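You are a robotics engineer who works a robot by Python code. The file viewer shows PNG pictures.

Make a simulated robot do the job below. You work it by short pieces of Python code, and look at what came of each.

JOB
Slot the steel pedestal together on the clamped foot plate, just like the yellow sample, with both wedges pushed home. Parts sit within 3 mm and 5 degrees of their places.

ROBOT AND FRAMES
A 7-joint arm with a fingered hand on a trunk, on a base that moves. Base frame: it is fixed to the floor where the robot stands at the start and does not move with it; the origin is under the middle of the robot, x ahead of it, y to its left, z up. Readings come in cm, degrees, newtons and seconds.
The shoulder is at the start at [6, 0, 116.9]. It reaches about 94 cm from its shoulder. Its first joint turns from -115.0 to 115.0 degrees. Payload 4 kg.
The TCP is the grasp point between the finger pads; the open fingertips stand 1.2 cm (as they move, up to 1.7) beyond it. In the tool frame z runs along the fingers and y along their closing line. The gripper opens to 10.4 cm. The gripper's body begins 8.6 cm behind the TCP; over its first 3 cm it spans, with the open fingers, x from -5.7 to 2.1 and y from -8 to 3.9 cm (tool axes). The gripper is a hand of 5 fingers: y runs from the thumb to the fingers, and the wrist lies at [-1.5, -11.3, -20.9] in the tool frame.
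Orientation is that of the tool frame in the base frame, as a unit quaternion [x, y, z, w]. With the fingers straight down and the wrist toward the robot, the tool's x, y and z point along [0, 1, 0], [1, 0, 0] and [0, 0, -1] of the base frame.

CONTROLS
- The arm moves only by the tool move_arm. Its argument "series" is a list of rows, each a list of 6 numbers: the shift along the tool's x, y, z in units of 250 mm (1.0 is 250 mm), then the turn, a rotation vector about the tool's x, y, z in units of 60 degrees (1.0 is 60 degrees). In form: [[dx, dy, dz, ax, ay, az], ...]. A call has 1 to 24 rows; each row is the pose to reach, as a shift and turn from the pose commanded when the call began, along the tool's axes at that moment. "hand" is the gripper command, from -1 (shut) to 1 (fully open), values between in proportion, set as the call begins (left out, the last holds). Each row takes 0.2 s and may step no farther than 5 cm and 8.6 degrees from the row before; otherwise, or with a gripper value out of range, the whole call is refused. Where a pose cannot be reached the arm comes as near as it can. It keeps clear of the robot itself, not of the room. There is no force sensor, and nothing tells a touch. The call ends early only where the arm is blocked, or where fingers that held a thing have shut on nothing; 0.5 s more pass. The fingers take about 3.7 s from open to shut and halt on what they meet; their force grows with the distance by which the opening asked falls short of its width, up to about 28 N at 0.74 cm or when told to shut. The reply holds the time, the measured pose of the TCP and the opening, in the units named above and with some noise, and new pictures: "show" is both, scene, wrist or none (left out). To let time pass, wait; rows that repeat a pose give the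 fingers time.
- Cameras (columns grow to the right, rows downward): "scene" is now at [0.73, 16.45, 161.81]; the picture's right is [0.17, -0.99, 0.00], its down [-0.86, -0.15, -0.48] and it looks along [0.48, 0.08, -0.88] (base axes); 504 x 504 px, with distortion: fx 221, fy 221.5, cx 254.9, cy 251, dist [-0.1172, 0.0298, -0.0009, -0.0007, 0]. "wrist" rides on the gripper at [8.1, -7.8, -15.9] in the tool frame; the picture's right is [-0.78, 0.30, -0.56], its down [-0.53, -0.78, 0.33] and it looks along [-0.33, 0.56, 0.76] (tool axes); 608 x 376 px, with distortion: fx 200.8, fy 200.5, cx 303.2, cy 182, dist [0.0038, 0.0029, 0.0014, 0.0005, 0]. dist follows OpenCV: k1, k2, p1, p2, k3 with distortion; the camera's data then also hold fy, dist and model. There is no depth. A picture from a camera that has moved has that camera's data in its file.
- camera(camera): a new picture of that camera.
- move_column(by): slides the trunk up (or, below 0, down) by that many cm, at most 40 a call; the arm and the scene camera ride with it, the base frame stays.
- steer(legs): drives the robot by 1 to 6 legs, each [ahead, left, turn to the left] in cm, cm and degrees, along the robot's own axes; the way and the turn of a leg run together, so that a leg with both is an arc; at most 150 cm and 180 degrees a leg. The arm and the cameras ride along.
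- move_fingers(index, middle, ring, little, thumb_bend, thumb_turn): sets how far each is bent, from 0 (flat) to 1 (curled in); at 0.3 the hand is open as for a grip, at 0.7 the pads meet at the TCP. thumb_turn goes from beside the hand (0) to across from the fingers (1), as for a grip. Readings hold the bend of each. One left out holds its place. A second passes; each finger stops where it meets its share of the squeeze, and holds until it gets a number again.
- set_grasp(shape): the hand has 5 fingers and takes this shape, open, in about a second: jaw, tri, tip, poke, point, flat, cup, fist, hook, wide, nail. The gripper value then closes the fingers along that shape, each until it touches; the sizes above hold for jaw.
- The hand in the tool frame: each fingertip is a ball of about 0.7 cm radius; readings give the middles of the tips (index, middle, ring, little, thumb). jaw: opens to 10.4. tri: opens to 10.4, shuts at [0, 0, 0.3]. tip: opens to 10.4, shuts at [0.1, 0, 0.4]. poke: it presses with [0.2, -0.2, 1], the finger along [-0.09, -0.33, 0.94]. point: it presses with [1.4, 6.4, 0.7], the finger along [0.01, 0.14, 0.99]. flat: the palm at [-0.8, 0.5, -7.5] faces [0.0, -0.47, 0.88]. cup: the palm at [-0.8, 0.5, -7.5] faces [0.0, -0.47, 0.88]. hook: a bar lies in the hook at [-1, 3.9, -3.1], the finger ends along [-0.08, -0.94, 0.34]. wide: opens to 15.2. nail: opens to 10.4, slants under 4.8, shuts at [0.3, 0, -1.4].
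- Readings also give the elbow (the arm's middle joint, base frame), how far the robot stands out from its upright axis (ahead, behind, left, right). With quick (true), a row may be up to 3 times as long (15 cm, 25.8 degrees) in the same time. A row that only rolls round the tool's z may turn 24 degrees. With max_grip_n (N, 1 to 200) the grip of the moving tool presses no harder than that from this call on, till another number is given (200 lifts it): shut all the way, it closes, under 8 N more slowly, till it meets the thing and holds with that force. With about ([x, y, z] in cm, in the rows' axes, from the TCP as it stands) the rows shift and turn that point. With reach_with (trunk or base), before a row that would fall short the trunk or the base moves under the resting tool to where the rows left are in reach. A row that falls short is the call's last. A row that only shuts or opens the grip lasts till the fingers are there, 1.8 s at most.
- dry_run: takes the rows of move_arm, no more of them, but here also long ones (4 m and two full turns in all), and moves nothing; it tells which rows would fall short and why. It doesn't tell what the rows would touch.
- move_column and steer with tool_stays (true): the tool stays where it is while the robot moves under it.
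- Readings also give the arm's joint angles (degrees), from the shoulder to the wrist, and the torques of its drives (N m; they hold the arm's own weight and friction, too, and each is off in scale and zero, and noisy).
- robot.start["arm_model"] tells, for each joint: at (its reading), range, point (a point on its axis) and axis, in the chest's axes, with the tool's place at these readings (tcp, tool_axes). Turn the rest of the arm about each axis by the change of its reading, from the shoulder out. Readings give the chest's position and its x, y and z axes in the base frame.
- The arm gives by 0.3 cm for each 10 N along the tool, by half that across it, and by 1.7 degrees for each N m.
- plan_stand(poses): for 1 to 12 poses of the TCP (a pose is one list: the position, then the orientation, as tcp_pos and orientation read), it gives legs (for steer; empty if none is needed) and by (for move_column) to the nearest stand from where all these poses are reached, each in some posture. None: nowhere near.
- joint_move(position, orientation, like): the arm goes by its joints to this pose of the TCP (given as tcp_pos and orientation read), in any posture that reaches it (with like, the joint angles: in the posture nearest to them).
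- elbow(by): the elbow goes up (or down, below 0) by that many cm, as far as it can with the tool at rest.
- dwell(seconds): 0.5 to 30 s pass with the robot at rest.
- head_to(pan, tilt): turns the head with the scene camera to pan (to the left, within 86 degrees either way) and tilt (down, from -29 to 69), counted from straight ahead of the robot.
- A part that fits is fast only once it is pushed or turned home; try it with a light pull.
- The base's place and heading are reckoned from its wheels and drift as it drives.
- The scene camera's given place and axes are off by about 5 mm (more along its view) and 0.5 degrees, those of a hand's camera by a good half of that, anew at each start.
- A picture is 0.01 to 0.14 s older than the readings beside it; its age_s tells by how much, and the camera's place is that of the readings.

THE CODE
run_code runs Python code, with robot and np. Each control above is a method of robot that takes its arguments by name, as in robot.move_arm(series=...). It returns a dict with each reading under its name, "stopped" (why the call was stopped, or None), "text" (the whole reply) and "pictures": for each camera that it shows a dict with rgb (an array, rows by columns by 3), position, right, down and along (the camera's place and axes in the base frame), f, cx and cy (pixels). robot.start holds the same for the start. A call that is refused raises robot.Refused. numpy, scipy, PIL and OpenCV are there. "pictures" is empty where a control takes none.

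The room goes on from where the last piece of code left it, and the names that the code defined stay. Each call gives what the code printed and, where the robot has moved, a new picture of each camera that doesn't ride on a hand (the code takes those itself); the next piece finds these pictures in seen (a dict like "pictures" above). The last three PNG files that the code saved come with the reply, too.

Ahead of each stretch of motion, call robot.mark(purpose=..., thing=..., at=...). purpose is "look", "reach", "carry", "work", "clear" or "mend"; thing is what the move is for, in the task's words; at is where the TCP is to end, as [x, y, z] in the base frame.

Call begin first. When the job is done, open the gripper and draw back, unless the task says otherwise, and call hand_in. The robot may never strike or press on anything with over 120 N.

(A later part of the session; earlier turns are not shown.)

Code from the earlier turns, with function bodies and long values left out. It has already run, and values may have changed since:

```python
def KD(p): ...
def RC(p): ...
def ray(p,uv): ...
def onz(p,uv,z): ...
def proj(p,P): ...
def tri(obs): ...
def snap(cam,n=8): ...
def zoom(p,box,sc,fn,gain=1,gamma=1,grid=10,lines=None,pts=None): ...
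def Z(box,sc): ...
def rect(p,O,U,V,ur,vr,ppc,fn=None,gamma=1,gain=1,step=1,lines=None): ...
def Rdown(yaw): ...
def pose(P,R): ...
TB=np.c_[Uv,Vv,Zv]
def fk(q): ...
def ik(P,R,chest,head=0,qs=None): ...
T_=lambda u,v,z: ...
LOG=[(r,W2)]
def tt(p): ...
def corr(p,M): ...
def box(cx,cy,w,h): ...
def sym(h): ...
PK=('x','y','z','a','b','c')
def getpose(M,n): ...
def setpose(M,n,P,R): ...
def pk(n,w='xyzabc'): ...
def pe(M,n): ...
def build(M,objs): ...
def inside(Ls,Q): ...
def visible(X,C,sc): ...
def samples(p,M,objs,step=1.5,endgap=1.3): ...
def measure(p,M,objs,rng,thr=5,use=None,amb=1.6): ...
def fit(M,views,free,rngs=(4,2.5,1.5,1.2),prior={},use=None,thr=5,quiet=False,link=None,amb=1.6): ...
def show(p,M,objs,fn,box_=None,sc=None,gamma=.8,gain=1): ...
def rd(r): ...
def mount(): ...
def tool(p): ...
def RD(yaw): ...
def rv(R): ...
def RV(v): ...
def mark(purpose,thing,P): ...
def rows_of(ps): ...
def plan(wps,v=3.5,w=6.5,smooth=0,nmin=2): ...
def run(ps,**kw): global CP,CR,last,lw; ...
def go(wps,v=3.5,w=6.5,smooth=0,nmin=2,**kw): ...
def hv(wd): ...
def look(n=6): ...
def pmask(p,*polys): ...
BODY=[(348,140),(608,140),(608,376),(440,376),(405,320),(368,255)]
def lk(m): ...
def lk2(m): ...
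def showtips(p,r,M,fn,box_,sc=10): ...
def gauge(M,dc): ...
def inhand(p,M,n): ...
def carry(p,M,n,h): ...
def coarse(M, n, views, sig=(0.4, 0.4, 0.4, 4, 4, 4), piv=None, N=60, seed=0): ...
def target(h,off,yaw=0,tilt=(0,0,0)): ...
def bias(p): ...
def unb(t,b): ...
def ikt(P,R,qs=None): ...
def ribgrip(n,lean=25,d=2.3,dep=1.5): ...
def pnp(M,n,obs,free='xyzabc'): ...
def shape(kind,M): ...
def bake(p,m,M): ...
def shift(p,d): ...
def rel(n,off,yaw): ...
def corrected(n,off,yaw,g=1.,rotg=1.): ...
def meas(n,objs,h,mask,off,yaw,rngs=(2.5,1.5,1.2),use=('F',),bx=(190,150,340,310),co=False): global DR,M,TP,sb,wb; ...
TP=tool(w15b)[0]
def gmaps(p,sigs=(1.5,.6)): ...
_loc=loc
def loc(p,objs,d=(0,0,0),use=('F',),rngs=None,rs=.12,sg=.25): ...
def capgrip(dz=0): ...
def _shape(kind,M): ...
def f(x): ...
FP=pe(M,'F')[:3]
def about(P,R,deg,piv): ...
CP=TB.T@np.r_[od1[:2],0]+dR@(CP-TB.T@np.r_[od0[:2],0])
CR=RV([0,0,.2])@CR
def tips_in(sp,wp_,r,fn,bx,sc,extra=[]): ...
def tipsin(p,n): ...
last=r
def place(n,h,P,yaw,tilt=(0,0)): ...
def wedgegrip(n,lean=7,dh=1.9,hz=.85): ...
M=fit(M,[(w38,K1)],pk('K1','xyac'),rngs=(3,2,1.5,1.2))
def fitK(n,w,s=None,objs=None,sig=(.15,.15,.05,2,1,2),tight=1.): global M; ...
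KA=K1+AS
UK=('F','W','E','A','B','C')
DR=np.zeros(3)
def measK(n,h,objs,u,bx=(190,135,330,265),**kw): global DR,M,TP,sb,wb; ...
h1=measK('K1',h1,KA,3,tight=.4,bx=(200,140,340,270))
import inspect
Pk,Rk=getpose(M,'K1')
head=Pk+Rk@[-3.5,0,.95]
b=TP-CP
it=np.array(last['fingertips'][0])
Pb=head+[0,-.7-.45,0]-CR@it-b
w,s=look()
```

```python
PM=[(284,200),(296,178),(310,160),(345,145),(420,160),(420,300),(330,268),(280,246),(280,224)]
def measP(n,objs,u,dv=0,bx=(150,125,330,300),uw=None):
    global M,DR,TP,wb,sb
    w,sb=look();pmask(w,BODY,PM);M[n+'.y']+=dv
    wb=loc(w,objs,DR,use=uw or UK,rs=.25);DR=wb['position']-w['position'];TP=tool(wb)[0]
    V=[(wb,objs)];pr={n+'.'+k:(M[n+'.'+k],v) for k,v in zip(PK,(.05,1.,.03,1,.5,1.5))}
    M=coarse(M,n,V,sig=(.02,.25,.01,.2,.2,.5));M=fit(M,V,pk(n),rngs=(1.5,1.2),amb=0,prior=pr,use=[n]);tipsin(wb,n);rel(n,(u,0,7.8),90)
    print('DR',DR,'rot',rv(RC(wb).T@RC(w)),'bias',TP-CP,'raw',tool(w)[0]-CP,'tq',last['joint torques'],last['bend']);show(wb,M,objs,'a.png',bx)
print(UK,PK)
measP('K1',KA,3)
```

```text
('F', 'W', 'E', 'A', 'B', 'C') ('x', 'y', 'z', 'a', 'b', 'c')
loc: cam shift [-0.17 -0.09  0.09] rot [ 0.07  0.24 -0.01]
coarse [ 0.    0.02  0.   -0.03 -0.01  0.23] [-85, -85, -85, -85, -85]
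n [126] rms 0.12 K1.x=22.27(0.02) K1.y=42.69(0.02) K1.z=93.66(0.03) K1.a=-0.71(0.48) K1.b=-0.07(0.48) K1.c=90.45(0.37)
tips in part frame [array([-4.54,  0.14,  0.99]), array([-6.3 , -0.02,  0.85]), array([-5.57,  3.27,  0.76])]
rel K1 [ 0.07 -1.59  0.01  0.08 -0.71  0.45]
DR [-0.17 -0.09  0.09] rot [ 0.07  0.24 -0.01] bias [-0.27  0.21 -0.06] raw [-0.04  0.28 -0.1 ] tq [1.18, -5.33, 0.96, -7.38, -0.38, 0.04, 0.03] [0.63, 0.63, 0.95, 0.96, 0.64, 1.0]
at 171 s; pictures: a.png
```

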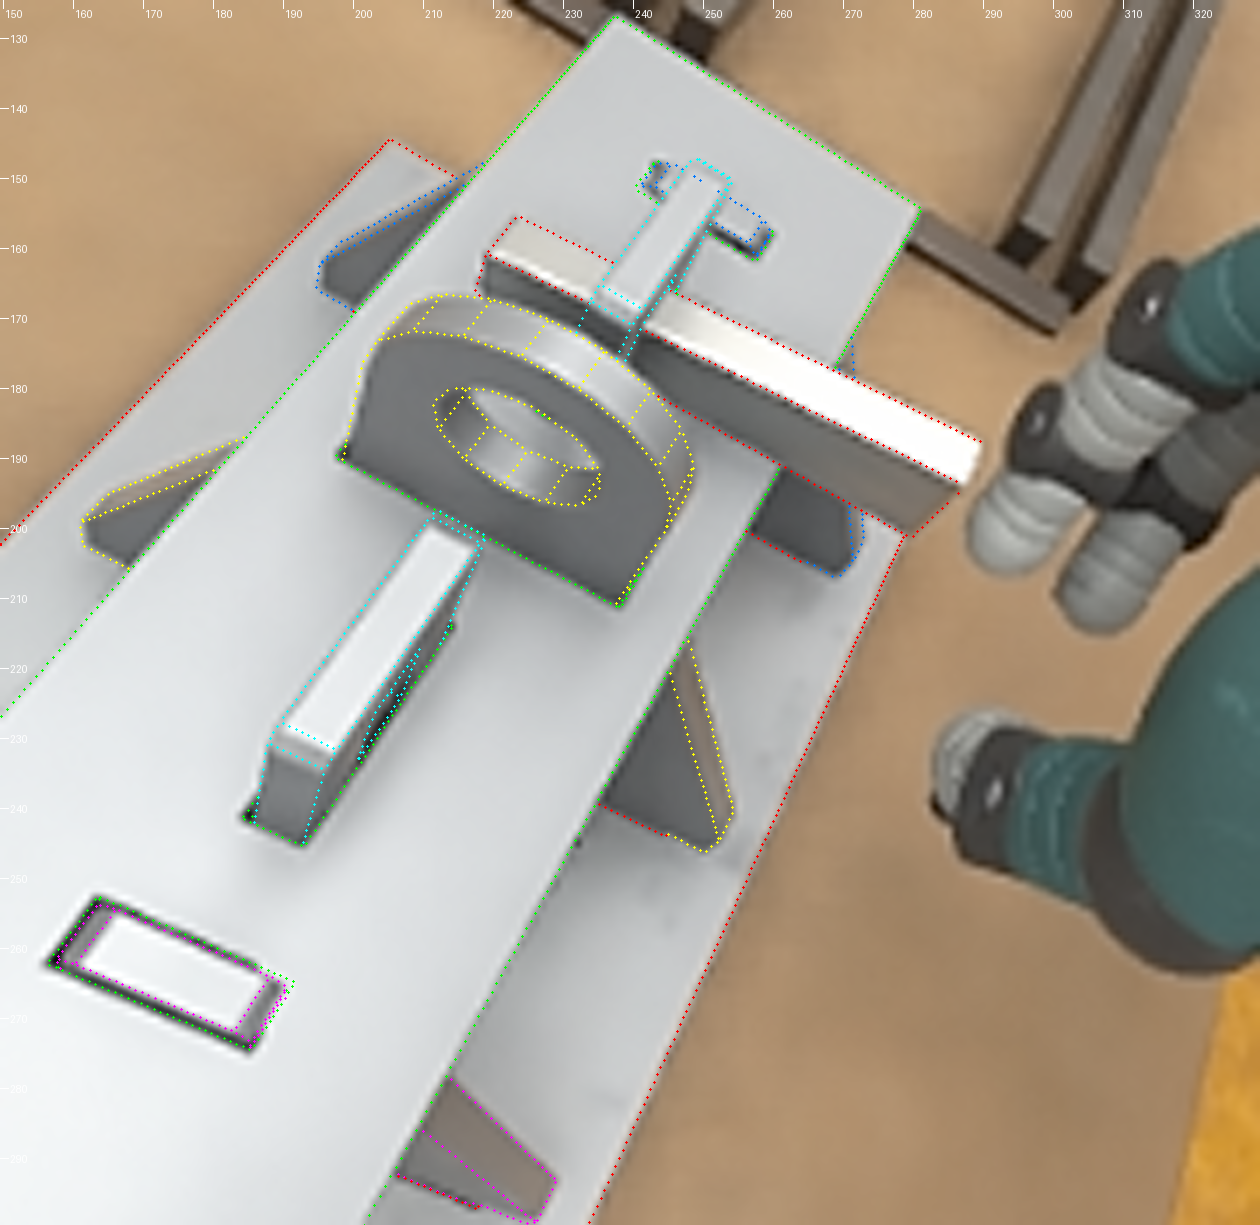

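```python
Pp=CP+[.12,2.45,0];mark('work','right wedge',Pp)
go([(Pp,CR)],v=.6)
measP('K1',KA,3,dv=1.9)
```

```text
t 172.7 cmd [21.03 39.41 94.91] err [-0.06  0.13 -0.11] rot err [ 0.28 -0.06  0.16] w 1.69
loc: cam shift [-0.16 -0.14 -0.05] rot [0.05 0.19 0.06]
coarse [-0.03 -0.09 -0.01 -0.12 -0.05  1.18] [-70, -70, -70, -70, -70]
n [110] rms 0.14 K1.x=22.23(0.02) K1.y=44.54(0.03) K1.z=93.65(0.03) K1.a=-0.60(0.55) K1.b=0.09(0.49) K1.c=92.30(0.36)
tips in part frame [array([-4.13,  0.1 ,  0.85]), array([-5.89, -0.  ,  0.7 ]), array([-5.06,  3.26,  0.62])]
rel K1 [ 0.02  0.25  0.   -0.08 -0.6   2.3 ]
DR [-0.16 -0.14 -0.05] rot [0.05 0.19 0.06] bias [-0.26  0.02 -0.19] raw [-0.06  0.13 -0.11] tq [0.96, -6.23, 1.3, -7.58, -0.48, 0.09, 0.04] [0.63, 0.63, 0.95, 0.96, 0.64, 1.0]
at 173 s; pictures: scene, a.png
```

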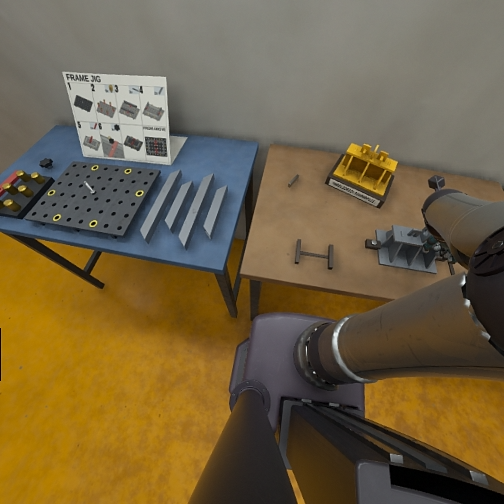

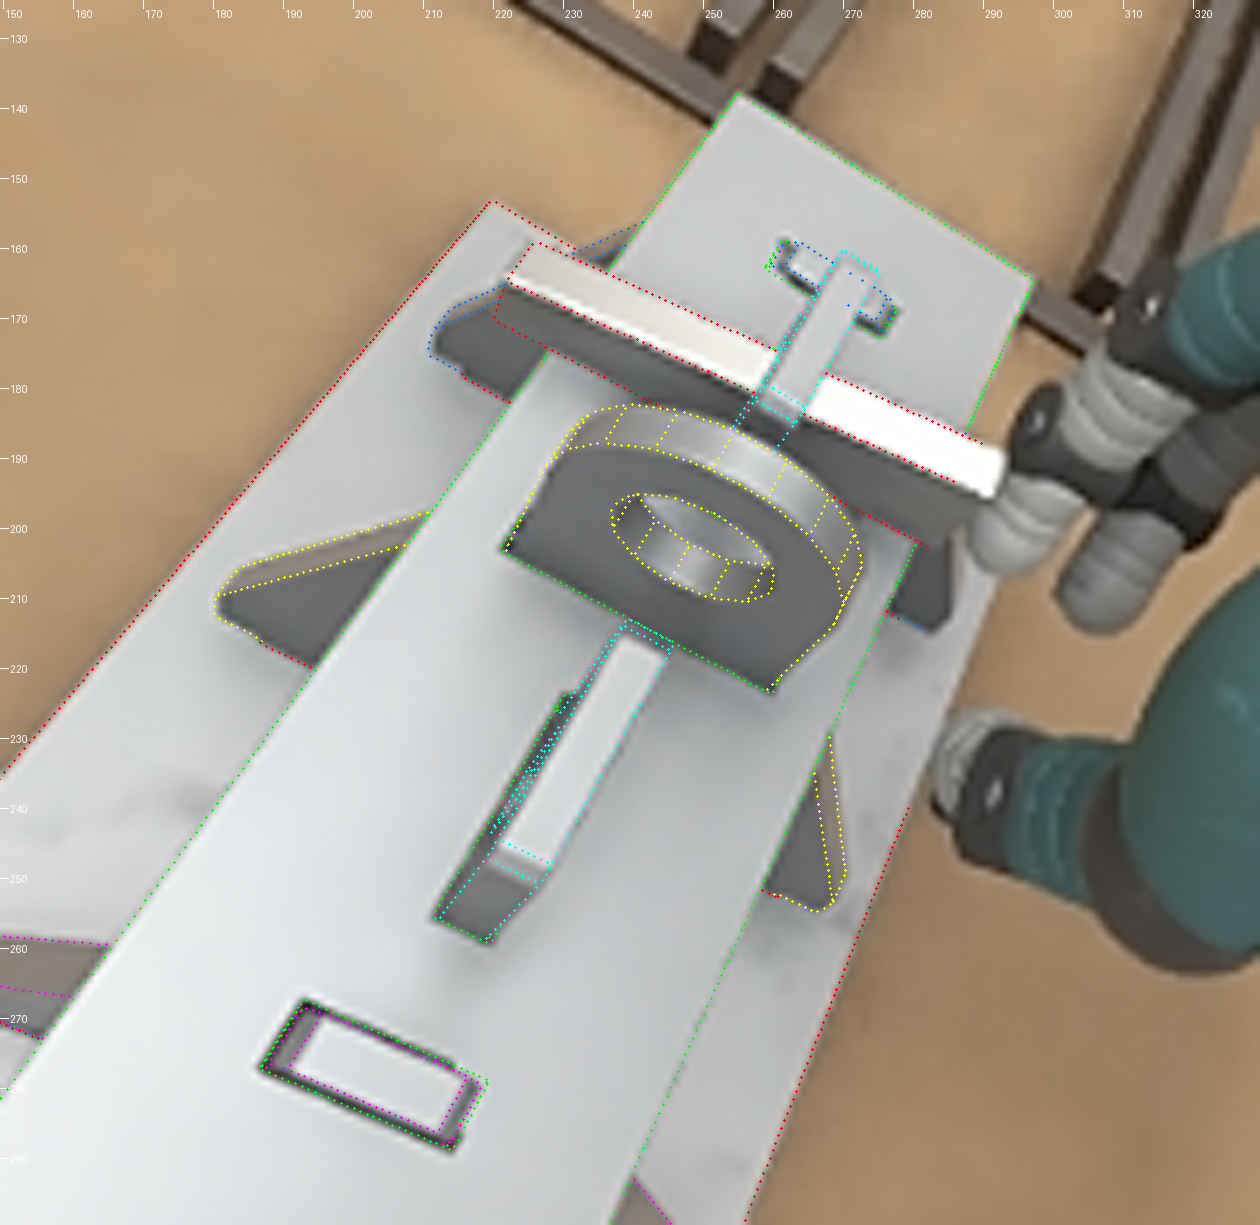

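```python
am=robot.start['arm_model'];print(am)
Pp=CP+[-.12,.3,0];mark('work','right wedge',Pp)
go([(Pp,CR)],v=.2)
measP('K1',KA,3,dv=.15)
```

```text
{'at': [18.01, -0.71, -11.1, 117.77, 31.61, 33.69, -51.17], 'range': [[-112.0, 112.0], [-18.0, 155.0], [-147.0, 147.0], [2.0, 152.0], [-164.0, 164.0], [-115.0, 115.0], [-172.0, 172.0]], 'point': [[5.93, -0.03, -9.98], [5.92, -0.04, 0.02], [5.79, 0.0, 10.51], [5.49, 0.08, 35.01], [14.21, -4.75, 29.92], [32.75, -15.04, 19.1], [36.96, -15.04, 13.51]], 'axis': [[0.0007, 0.0003, -1.0], [0.3091, 0.951, 0.0005], [-0.0125, 0.0035, 0.9999], [0.4865, 0.8737, 0.003], [0.7788, -0.4321, -0.4548], [0.6219, 0.6269, 0.4693], [0.6023, 0.0002, -0.7983]], 'slides': [False, False, False, False, False, False, False], 'tcp': [44.11, -13.53, -1.82], 'tool_axes': [[0.0, 1.0, 0.0003], [1.0, 0.0, 0.0006], [0.0006, 0.0003, -1.0]]}
t 173.7 cmd [20.91 39.71 94.91] err [ 0.06 -0.01 -0.06] rot err [ 0.22 -0.07  0.18] w 1.71
loc: cam shift [-0.14  0.   -0.06] rot [ 0.14  0.23 -0.04]
coarse [ 0.    0.03  0.   -0.03  0.01  0.13] [-74, -74, -74, -74, -74]
n [112] rms 0.12 K1.x=22.22(0.02) K1.y=44.78(0.03) K1.z=93.65(0.03) K1.a=-0.43(0.52) K1.b=0.13(0.49) K1.c=92.46(0.36)
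tips in part frame [array([-4.07,  0.11,  0.88]), array([-5.84,  0.02,  0.73]), array([-4.98,  3.28,  0.64])]
rel K1 [ 0.02  0.5  -0.   -0.12 -0.43  2.46]
DR [-0.14  0.   -0.06] rot [ 0.14  0.23 -0.04] bias [-0.15  0.02 -0.17] raw [ 0.06 -0.01 -0.06] tq [1.44, -7.01, 1.45, -7.93, -0.45, -0.24, 0.01] [0.63, 0.63, 0.95, 0.96, 0.64, 1.0]
at 174 s; pictures: scene, a.png
```

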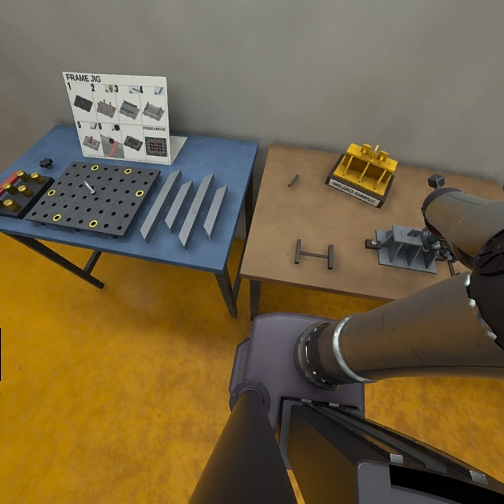

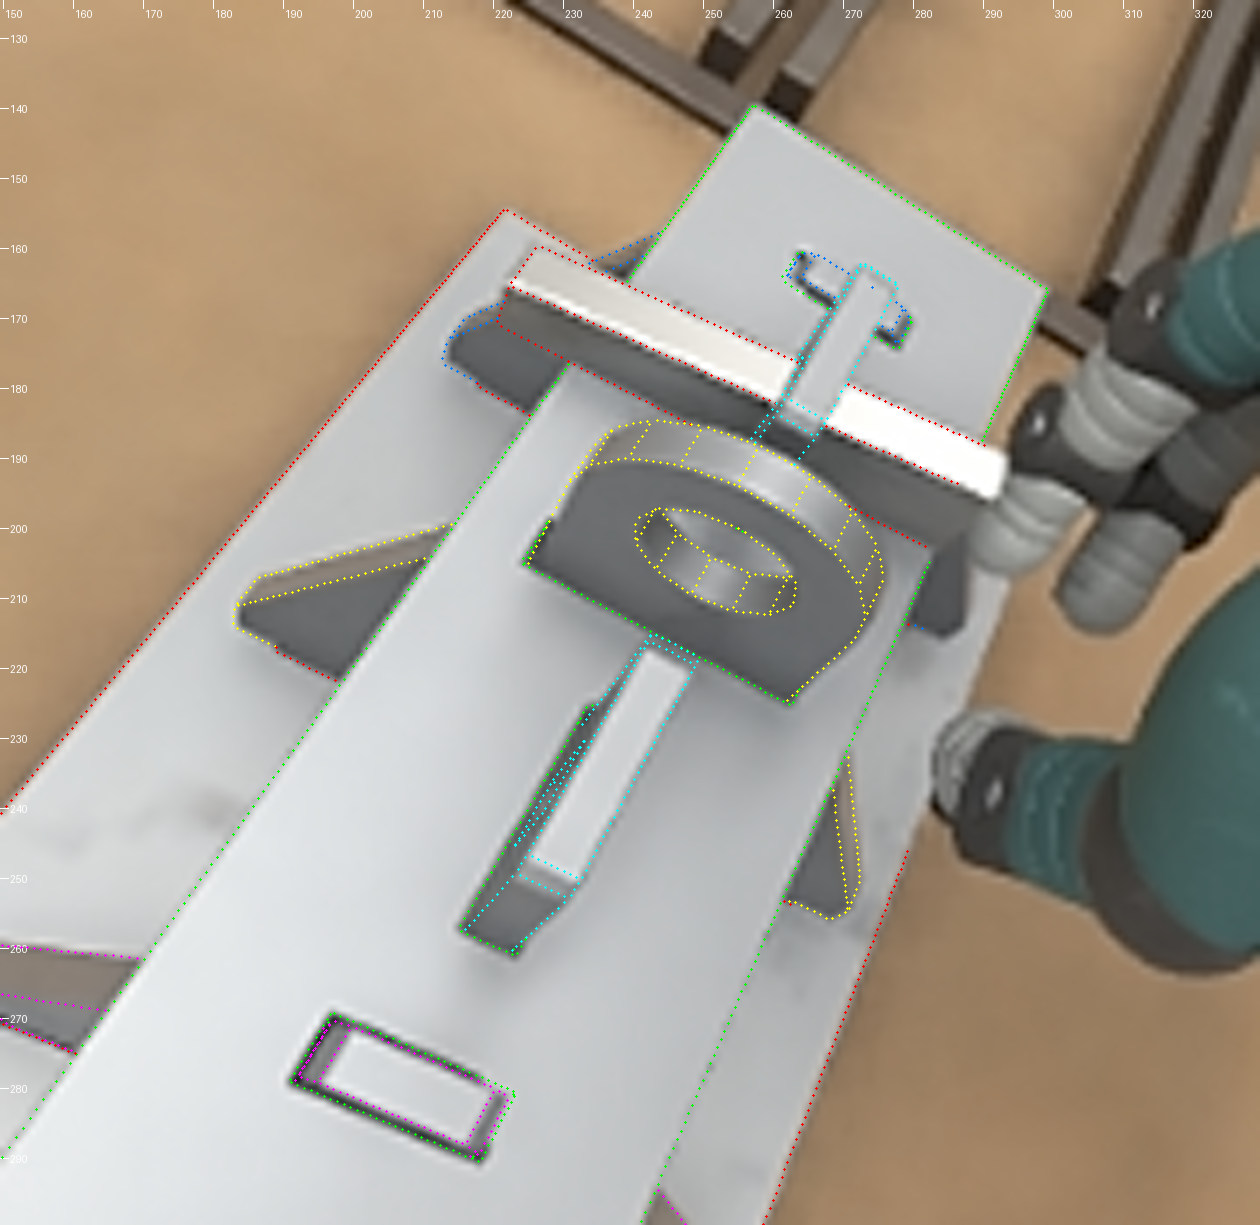

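```python
def jac(q):
    q=np.array(q,float);p0=fk(q)[0];J=np.array([(fk(q+np.eye(7)[i]*.01)[0]-p0)/np.radians(.01)/100 for i in range(7)])
    Rc=np.array(last['chest axes']).T;return J@Rc.T@TB
print('torque per 10 N exerted along u,v,z');print((10*jac(last['joint angles'])).T)
for l,_ in LOG[-8:]: print(l['time_s'],l['joint torques'],l['joint angles'],TB.T@l['tcp_pos'])
rs=[robot.camera(camera='wrist') for _ in range(8)];print(rs[0].keys())
if 'joint torques' in rs[0]: print(np.mean([r['joint torques'] for r in rs],0),np.std([r['joint torques'] for r in rs],0))
wF=loc(wb,KA,(0,0,0),use=('F',),rs=.25)
for n in 'WCEAB':
    m=fit(M,[(wF,KA)],[n+'.y',n+'.x'],rngs=(1.5,1.2),amb=0,use=[n],quiet=True);print(n,pe(m,n)[:2]-FP[:2],pe(M,n)[:2]-FP[:2])
```

```text
torque per 10 N exerted along u,v,z
[[ 3.11 -0.39 -3.11 -2.03 -1.21  0.53  0.1 ]
 [-2.83 -0.09  2.85 -3.27  0.05 -2.3   0.34]
 [-0.   -3.46  0.16 -3.93 -0.77 -0.19  0.14]]
163.4 [1.12, -6.81, 0.95, -7.2, -0.49, -0.03, 0.07] [83.2, 0.1, 47.2, 122.5, -51.5, 36.7, 92.2] [22.32 37.55 95.26]
164.7 [1.18, -5.86, 1.08, -7.17, -0.42, 0.02, 0.02] [81.7, 2.9, 47.9, 121.4, -55.3, 38.6, 96.2] [22.26 38.68 94.78]
166.1 [1.13, -6.68, 1.48, -7.31, -0.48, 0.02, 0.05] [80.6, 4.0, 48.2, 120.3, -56.1, 40.0, 97.2] [22.3  39.4  94.94]
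167.8 [0.74, -6.61, 1.44, -6.2, -0.29, -0.1, 0.07] [77.9, 7.7, 48.4, 117.7, -59.2, 43.2, 100.3] [22.33 41.07 94.87]
169.2 [1.8, -7.77, 1.41, -6.3, -0.14, 0.1, -0.07] [77.8, 7.8, 48.4, 117.7, -59.3, 43.2, 100.4] [22.36 41.19 94.91]
171.0 [1.18, -5.33, 0.96, -7.38, -0.38, 0.04, 0.03] [80.9, -1.8, 46.3, 124.5, -50.7, 36.5, 93.5] [20.82 37.29 94.82]
172.7 [0.96, -6.23, 1.3, -7.58, -0.48, 0.09, 0.04] [78.4, 3.1, 47.8, 121.3, -55.8, 40.7, 98.9] [20.87 39.52 94.72]
173.7 [1.44, -7.01, 1.45, -7.93, -0.45, -0.24, 0.01] [77.9, 3.8, 47.9, 120.8, -56.2, 41.4, 99.4] [21.06 39.96 94.79]
dict_keys(['stopped', 'text', 'taken', 'pictures'])
loc: cam shift [0.06 0.03 0.03] rot [-0.08  0.13  0.05]
W [0.02 0.  ] [ 0.03 -0.02]
C [0.02 0.02] [0. 0.]
E [ 0.06 -0.03] [0. 0.]
A [-5.98 -0.02] [-6.  0.]
B [6.08 0.01] [6. 0.]
at 174 s; pictures: none, as the robot has not moved
```

```python
Pp=CP+[-.1,.3,0];mark('work','right wedge',Pp)
go([(Pp,CR)],v=.2)
measP('K1',KA,3,dv=.12)
def chk(objs):
    wF=loc(wb,objs,(0,0,0),use=('F',),rs=.25)
    for n in 'WCEAB':
        m=fit(M,[(wF,objs)],[n+'.y',n+'.x'],rngs=(2,1.5,1.2),amb=0,use=[n],quiet=True);print(n,pe(m,n)[:2]-pe(M,n)[:2],end='; ')
chk(KA)
```

```text
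t 174.7 cmd [20.81 40.01 94.91] err [ 0.    0.02 -0.09] rot err [ 0.25 -0.14  0.07] w 1.6
loc: cam shift [-0.07 -0.23 -0.02] rot [ 0.36  0.26 -0.14]
coarse [-0.   -0.02 -0.    0.03 -0.02 -0.38] [-75, -75, -75, -75, -75]
n [104] rms 0.12 K1.x=22.22(0.02) K1.y=44.84(0.03) K1.z=93.65(0.03) K1.a=-0.40(0.55) K1.b=0.10(0.49) K1.c=91.86(0.37)
tips in part frame [array([-3.98,  0.03,  0.79]), array([-5.75,  0.06,  0.71]), array([-4.92,  3.33,  0.62])]
rel K1 [ 0.02  0.56 -0.   -0.09 -0.4   1.86]
DR [-0.07 -0.23 -0.02] rot [ 0.36  0.26 -0.14] bias [-0.16 -0.13 -0.19] raw [ 0.    0.02 -0.09] tq [-0.63, -5.95, 3.09, -8.3, -0.4, -1.05, 0.07] [0.62, 0.63, 0.95, 0.96, 0.64, 1.0]
loc: cam shift [0.07 0.06 0.04] rot [-0.13  0.14  0.04]
W [-0.    0.03]; C [0.03 0.02]; E [ 0.07 -0.02]; A [ 0.03 -0.05]; B [0.06 0.03];
at 175 s; pictures: scene, a.png
```

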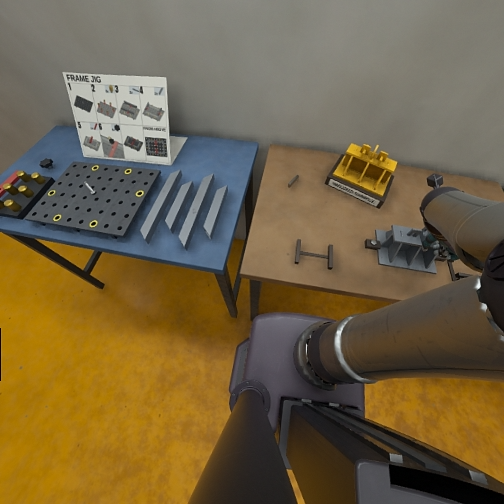

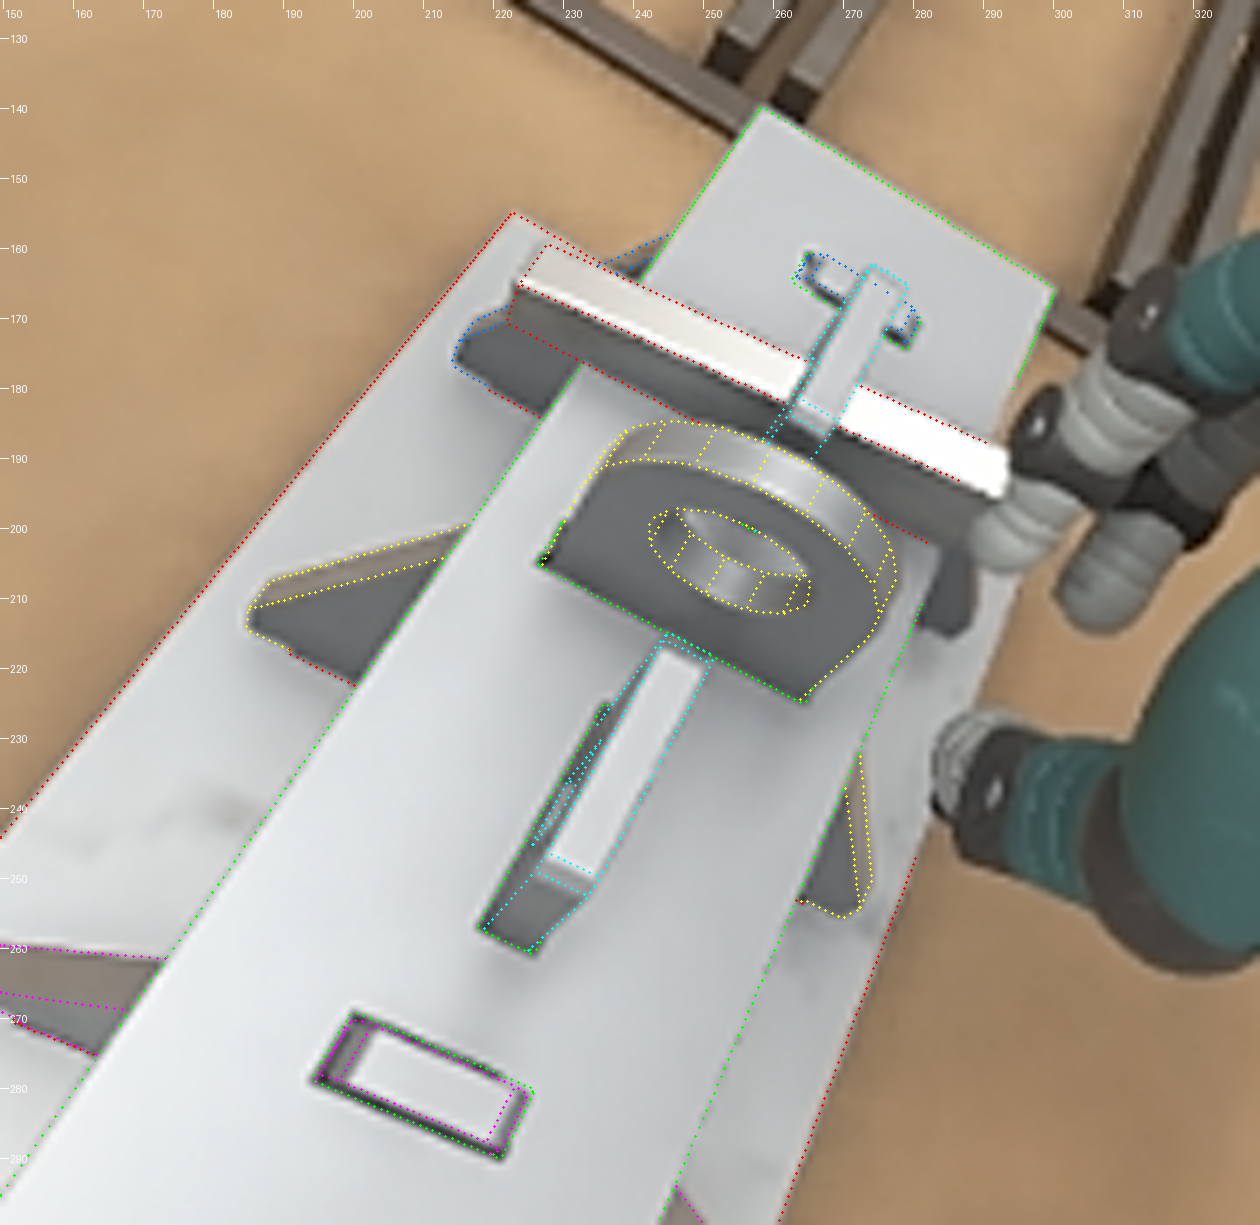

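```python
Pp=CP+[-.04,.5,0];mark('work','right wedge',Pp)
go([(Pp,CR)],v=.3)
measP('K1',KA,3,dv=.03);chk(KA)
```

```text
t 175.9 cmd [20.77 40.51 94.91] err [ 0.04 -0.21 -0.23] rot err [ 0.11  0.03 -0.09] w 1.75
loc: cam shift [-0.16 -0.21  0.07] rot [ 0.48  0.15 -0.12]
coarse [-0.    0.24 -0.    0.07 -0.03 -0.61] [-70, -70, -70, -70, -70]
n [102] rms 0.13 K1.x=22.21(0.02) K1.y=45.16(0.03) K1.z=93.65(0.03) K1.a=-0.56(0.57) K1.b=-0.04(0.49) K1.c=90.41(0.38)
tips in part frame [array([-3.9 ,  0.19,  1.03]), array([-5.75, -0.04,  0.68]), array([-4.99,  3.25,  0.59])]
rel K1 [ 0.01  0.88 -0.    0.04 -0.56  0.41]
DR [-0.16 -0.21  0.07] rot [ 0.48  0.15 -0.12] bias [-0.17 -0.31 -0.23] raw [ 0.04 -0.21 -0.23] tq [-0.68, -6.99, 3.76, -9.65, -0.52, -1.63, 0.1] [0.64, 0.63, 0.95, 0.96, 0.64, 1.0]
loc: cam shift [0.05 0.05 0.05] rot [-0.11  0.11  0.03]
W [-0.    0.12]; C [0.02 0.03]; E [ 0.07 -0.01]; A [ 0.02 -0.05]; B [0.07 0.03];
at 176 s; pictures: scene, a.png
```

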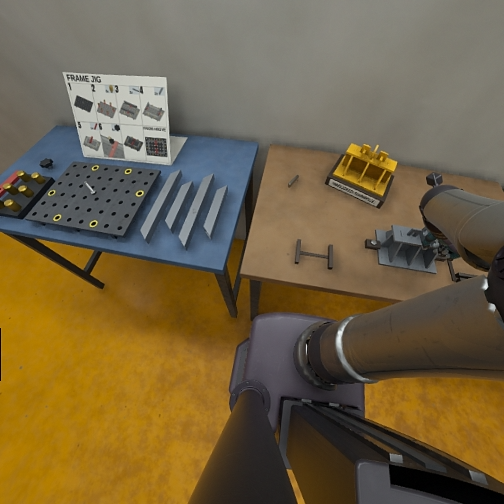

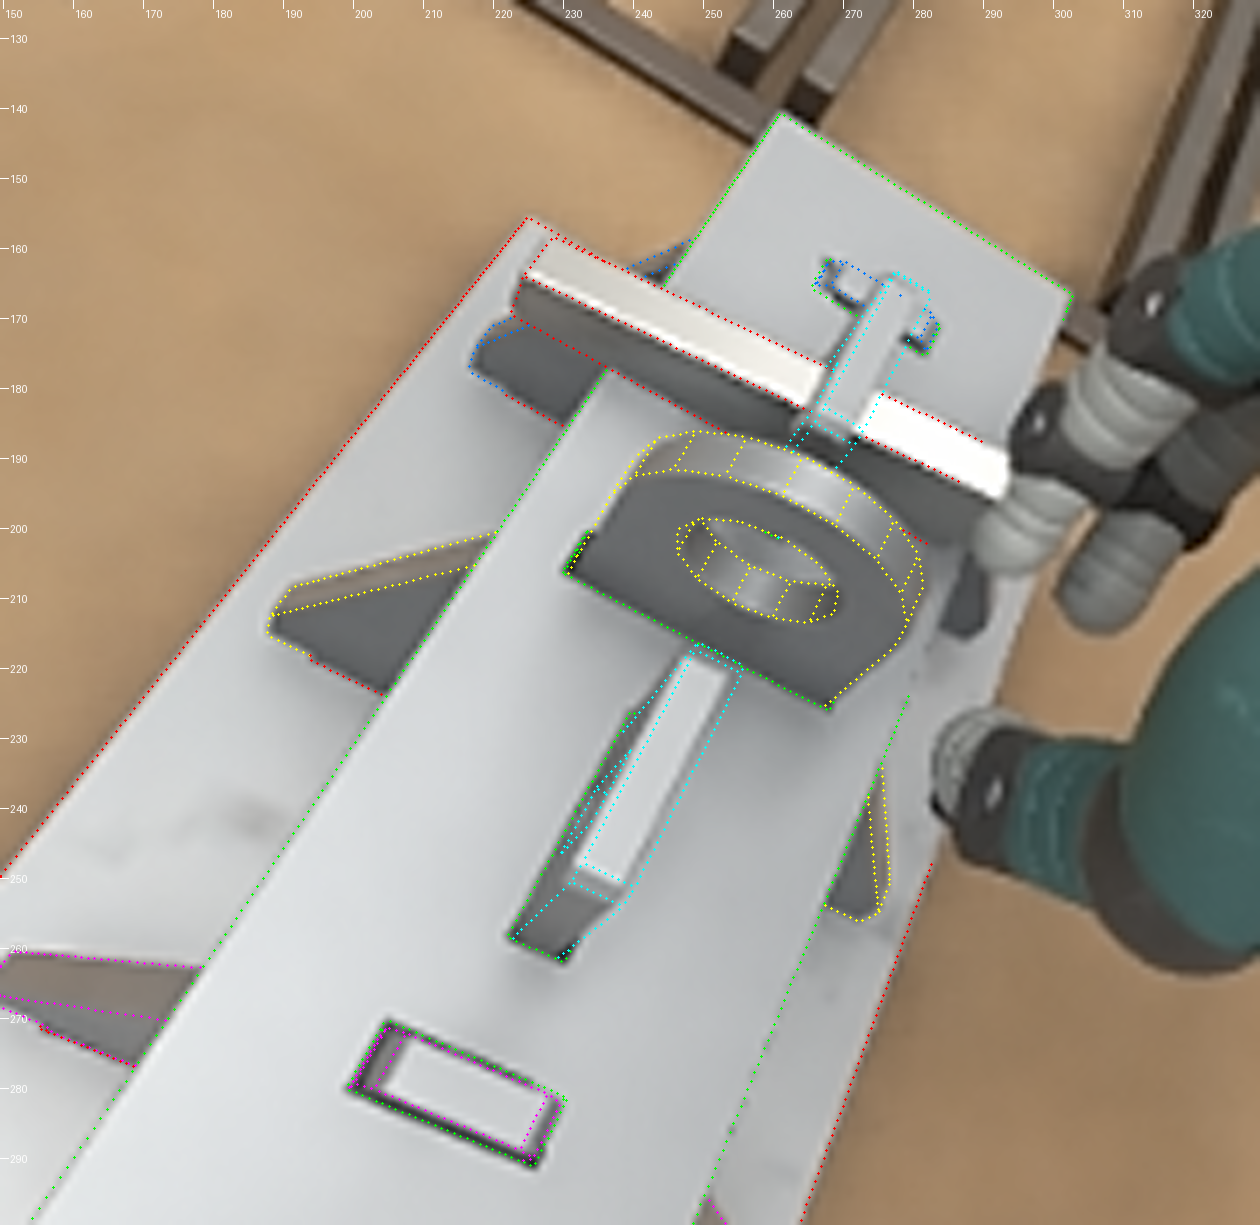

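```python
names=sorted({k.split('.')[0] for k in M if '.' in k});print({n:pe(M,n) for n in names})
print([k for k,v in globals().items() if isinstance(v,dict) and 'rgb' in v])
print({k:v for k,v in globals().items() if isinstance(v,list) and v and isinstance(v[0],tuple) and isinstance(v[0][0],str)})
print(len(LOG));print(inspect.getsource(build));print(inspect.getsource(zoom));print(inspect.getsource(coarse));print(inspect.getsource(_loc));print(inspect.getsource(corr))
```

```text
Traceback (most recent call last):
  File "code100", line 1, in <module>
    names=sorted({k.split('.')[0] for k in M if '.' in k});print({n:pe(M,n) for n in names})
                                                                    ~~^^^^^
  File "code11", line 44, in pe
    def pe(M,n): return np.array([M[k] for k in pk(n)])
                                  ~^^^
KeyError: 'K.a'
at 176 s; pictures: none, as the robot has not moved
```

```python
SP,SR=getpose(M,'S')
allp=[(k,v) for k,v in list(globals().items()) if isinstance(v,dict) and 'rgb' in v and k[0] in 'ws' and len(k)>1 and k[1].isdigit()]+[('L%d'%i,l[1]) for i,l in enumerate(LOG)]
X=np.array([[u,v,8.8] for u in(-3,3) for v in(-3.2,3.8)])@SR.T+SP;cand=[]
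for k,p in allp:
    if ((X-p['position'])@p['along']).min()<1: continue
    uv=proj(corr(p,M),X);h_,w_=p['rgb'].shape[:2]
    if uv.min()>0 and uv[:,0].max()<w_ and uv[:,1].max()<h_:
        c=uv.mean(0).astype(int);col=p['rgb'][max(0,c[1]-4):c[1]+4,max(0,c[0]-4):c[0]+4].reshape(-1,3).mean(0)
        cand.append((np.linalg.norm(uv[0]-uv[1]),k,c,col.round(0),SR.T@(p['position']-SP)))
for c in sorted(cand,key=lambda t:-t[0])[:30]: print(c)
```

```text
(np.float64(68.77763154460847), 'L18', array([559, 205]), array([172., 134.,  28.]), array([ 25.47, -21.  ,  20.24]))
(np.float64(66.64749269083114), 'L17', array([539, 217]), array([122.,  79.,   7.]), array([ 25.31, -20.18,  22.69]))
(np.float64(66.39630418001472), 'L27', array([552, 152]), array([190., 140.,  32.]), array([ 30.74, -17.32,  19.87]))
(np.float64(61.335259492940466), 'L40', array([551, 130]), array([176., 123.,  27.]), array([ 36.47, -14.94,  18.35]))
(np.float64(60.791939226229196), 'L39', array([549, 131]), array([184., 132.,  32.]), array([ 36.39, -14.85,  18.46]))
(np.float64(60.50833914629636), 'L16', array([508, 235]), array([67., 60., 63.]), array([ 25.34, -19.78,  26.15]))
(np.float64(60.28192206586288), 'w20', array([547, 128]), array([169., 122.,  29.], dtype=float32), array([ 36.76, -14.44,  18.53]))
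(np.float64(59.660169934630126), 'L26', array([524, 166]), array([139.,  95.,  14.]), array([ 30.63, -17.26,  22.43]))
(np.float64(59.51707884057105), 'w15', array([503, 236]), array([61., 54., 57.], dtype=float32), array([ 26.05, -19.17,  26.9 ]))
(np.float64(59.517078840571), 'L15', array([503, 236]), array([57., 50., 54.]), array([ 26.05, -19.17,  26.9 ]))
(np.float64(59.46976281979538), 'w15c', array([503, 237]), array([60., 53., 56.], dtype=float32), array([ 26.02, -19.23,  26.97]))
(np.float64(58.89761197455943), 'L36', array([539, 140]), array([174., 122.,  29.]), array([ 36.9 , -14.43,  19.25]))
(np.float64(58.666951410340445), 'L38', array([540, 135]), array([182., 130.,  31.]), array([ 36.57, -14.79,  19.31]))
(np.float64(58.50060901866525), 'w15b', array([499, 232]), array([61., 54., 57.], dtype=float32), array([ 26.48, -18.75,  27.03]))
(np.float64(55.484510393921916), 'L37', array([528, 133]), array([184., 131.,  29.]), array([ 36.72, -15.1 ,  19.58]))
(np.float64(53.658936073971816), 'L25', array([497, 192]), array([138.,  93.,  14.]), array([ 30.97, -16.93,  26.4 ]))
(np.float64(52.01204003507697), 'L35', array([509, 155]), array([181., 130.,  27.]), array([ 36.91, -14.71,  22.32]))
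(np.float64(46.61262818559859), 'L34', array([484, 169]), array([155., 108.,  22.]), array([ 36.93, -14.59,  25.73]))
(np.float64(43.295619958301984), 'w21b', array([455, 172]), array([152., 104.,  17.], dtype=float32), array([ 35.26, -12.16,  29.12]))
(np.float64(43.20034123997028), 'w21', array([454, 173]), array([154., 105.,  18.], dtype=float32), array([ 35.25, -12.15,  29.22]))
(np.float64(43.15523877990847), 'L41', array([454, 173]), array([163., 112.,  18.]), array([ 35.26, -12.17,  29.25]))
(np.float64(33.553385598636645), 'w1', array([205,  65]), array([166., 114.,  20.], dtype=float32), array([ 25.46, -25.51,  41.08]))
(np.float64(33.49328717646365), 'w1b', array([205,  65]), array([166., 114.,  20.], dtype=float32), array([ 25.4 , -25.54,  41.08]))
(np.float64(33.33888005813966), 'w1c', array([203,  65]), array([163., 109.,  12.], dtype=float32), array([ 25.53, -25.71,  41.53]))
(np.float64(29.88790854353671), 'L46', array([292,  20]), array([149.,  98.,  12.]), array([ 19.03, -31.6 ,  24.95]))
(np.float64(28.79350165024343), 'L55', array([276,  38]), array([156., 105.,  14.]), array([ 17.83, -31.34,  28.16]))
(np.float64(28.776448615202135), 'w28', array([276,  37]), array([164., 111.,  18.], dtype=float32), array([ 17.89, -31.39,  28.15]))
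(np.float64(16.748644985781134), 'w29b', array([365, 120]), array([181., 132.,  36.], dtype=float32), array([ -2.32, -39.61,  28.16]))
(np.float64(16.69797523002274), 'w29', array([364, 119]), array([178., 130.,  39.], dtype=float32), array([ -2.24, -39.67,  28.16]))
(np.float64(13.457103873383298), 's0', array([190, 198]), array([140., 105.,  28.], dtype=float32), array([  7.53, -61.63,  72.03]))
at 176 s; pictures: none, as the robot has not moved
```

```python
AP_=dict(allp)
SA=[('sK1','wedge'),('sK2','wedge'),('sC','cap'),('sB','rib'),('sE','eye'),('sA','rib'),('sW','web'),('S','foot')]
def slink(m):
    P,R=getpose(m,'S')
    for n,o,y in[('sK1',(3,m['d1'],7.8),90),('sK2',(-3,m['d2'],7.8),90),('sC',(0,0,7),0),('sB',(6,0,0),90),('sE',(0,0,0),90),('sA',(-6,0,0),90),('sW',(0,0,0),0)]: setpose(m,n,P+R@np.array(o,float),R@RV([0,0,y]))
M['d1']=M['d2']=.3;slink(M)
SU=['S','sC','sB','sE','sA','sW']
for k,fn in[('w20','a.png'),('w21','b.png'),('L27','c.png'),('L40',None),('L35',None),('L18',None),('w1',None)]:
    p=AP_[k];m=fit(M,[(p,SA)],pk('S'),rngs=(4,3,2,1.5,1.2),use=SU,link=slink,prior={k:1. for k in pk('S')},quiet=True)
    m=fit(m,[(p,SA)],['d1','d2'],rngs=(4,2.5,1.5,1.2),use=['sK1','sK2'],link=slink,prior={'d1':1.,'d2':1.})
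    if fn: show(p,m,SA,fn)
```

```text
n [80] rms 0.25 d1=0.34(0.02) d2=0.36(0.02)
Traceback (most recent call last):
  File "code103", line 9, in <module>
    p=AP_[k];m=fit(M,[(p,SA)],pk('S'),rngs=(4,3,2,1.5,1.2),use=SU,link=slink,prior={k:1. for k in pk('S')},quiet=True)
               ~~~^^^^^^^^^^^^^^^^^^^^^^^^^^^^^^^^^^^^^^^^^^^^^^^^^^^^^^^^^^^^^^^^^^^^^^^^^^^^^^^^^^^^^^^^^^^^^^^^^^^^
  File "code11", line 96, in fit
    ms=[measure(p,M,o,rng,thr,use,amb) for p,o in views]
        ~~~~~~~^^^^^^^^^^^^^^^^^^^^^^^
  File "code11", line 80, in measure
    near=(abs(dt)<1.2)&(I[:,None]!=I[None]);up=np.where(near&(dn>0),dn,99).min(1);dw=np.where(near&(dn<=0),-dn,99).min(1)
                                               ~~~~~~~~~~~~~~~~~~~~~~~~~~~~~~~^^^
ValueError: zero-size array to reduction operation minimum which has no identity
at 176 s; pictures: a.png
```

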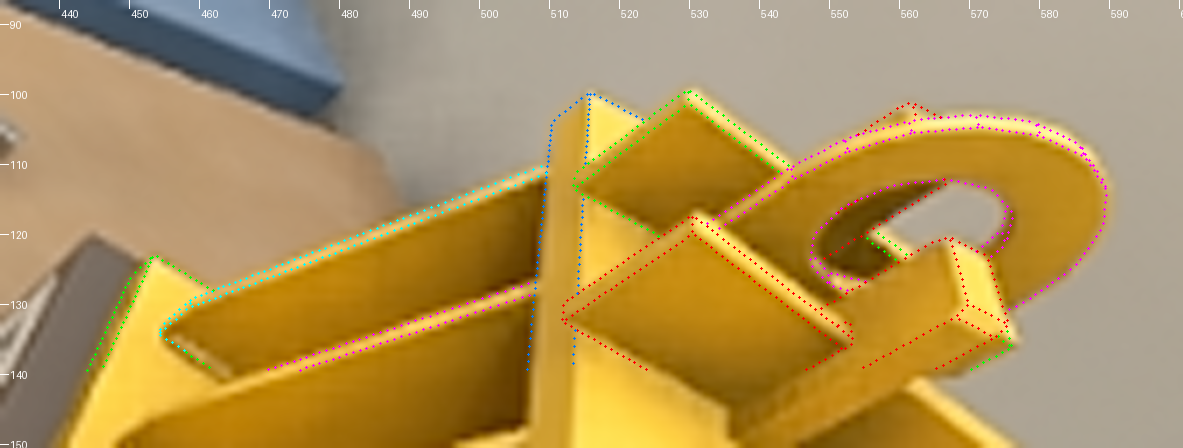

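```python
for k,fn in[('w20','a.png'),('w21','b.png'),('L27','c.png'),('L40',None),('L35',None),('w1',None)]:
    p=dict(AP_[k]);pmask(p,[(0,0),(1,0),(1,1)])
    m=fit(M,[(p,SA)],pk('S'),rngs=(4,3,2,1.5,1.2),use=SU,link=slink,prior={k:1. for k in pk('S')},quiet=True)
    m=fit(m,[(p,SA)],['d1','d2'],rngs=(4,2.5,1.5,1.2),use=['sK1','sK2'],link=slink,prior={'d1':1.,'d2':1.})
    if fn: show(p,m,SA,fn)
```

```text
n [143] rms 0.26 d1=0.36(0.01) d2=0.33(0.02)
n [93] rms 0.20 d1=0.98(0.11) d2=0.36(0.05)
n [180] rms 0.27 d1=0.35(0.01) d2=0.35(0.02)
n [148] rms 0.24 d1=0.35(0.01) d2=0.33(0.02)
n [134] rms 0.26 d1=0.35(0.02) d2=0.35(0.03)
n [68] rms 0.17 d1=0.36(0.06) d2=0.35(0.04)
at 176 s; pictures: a.png, b.png, c.png
```

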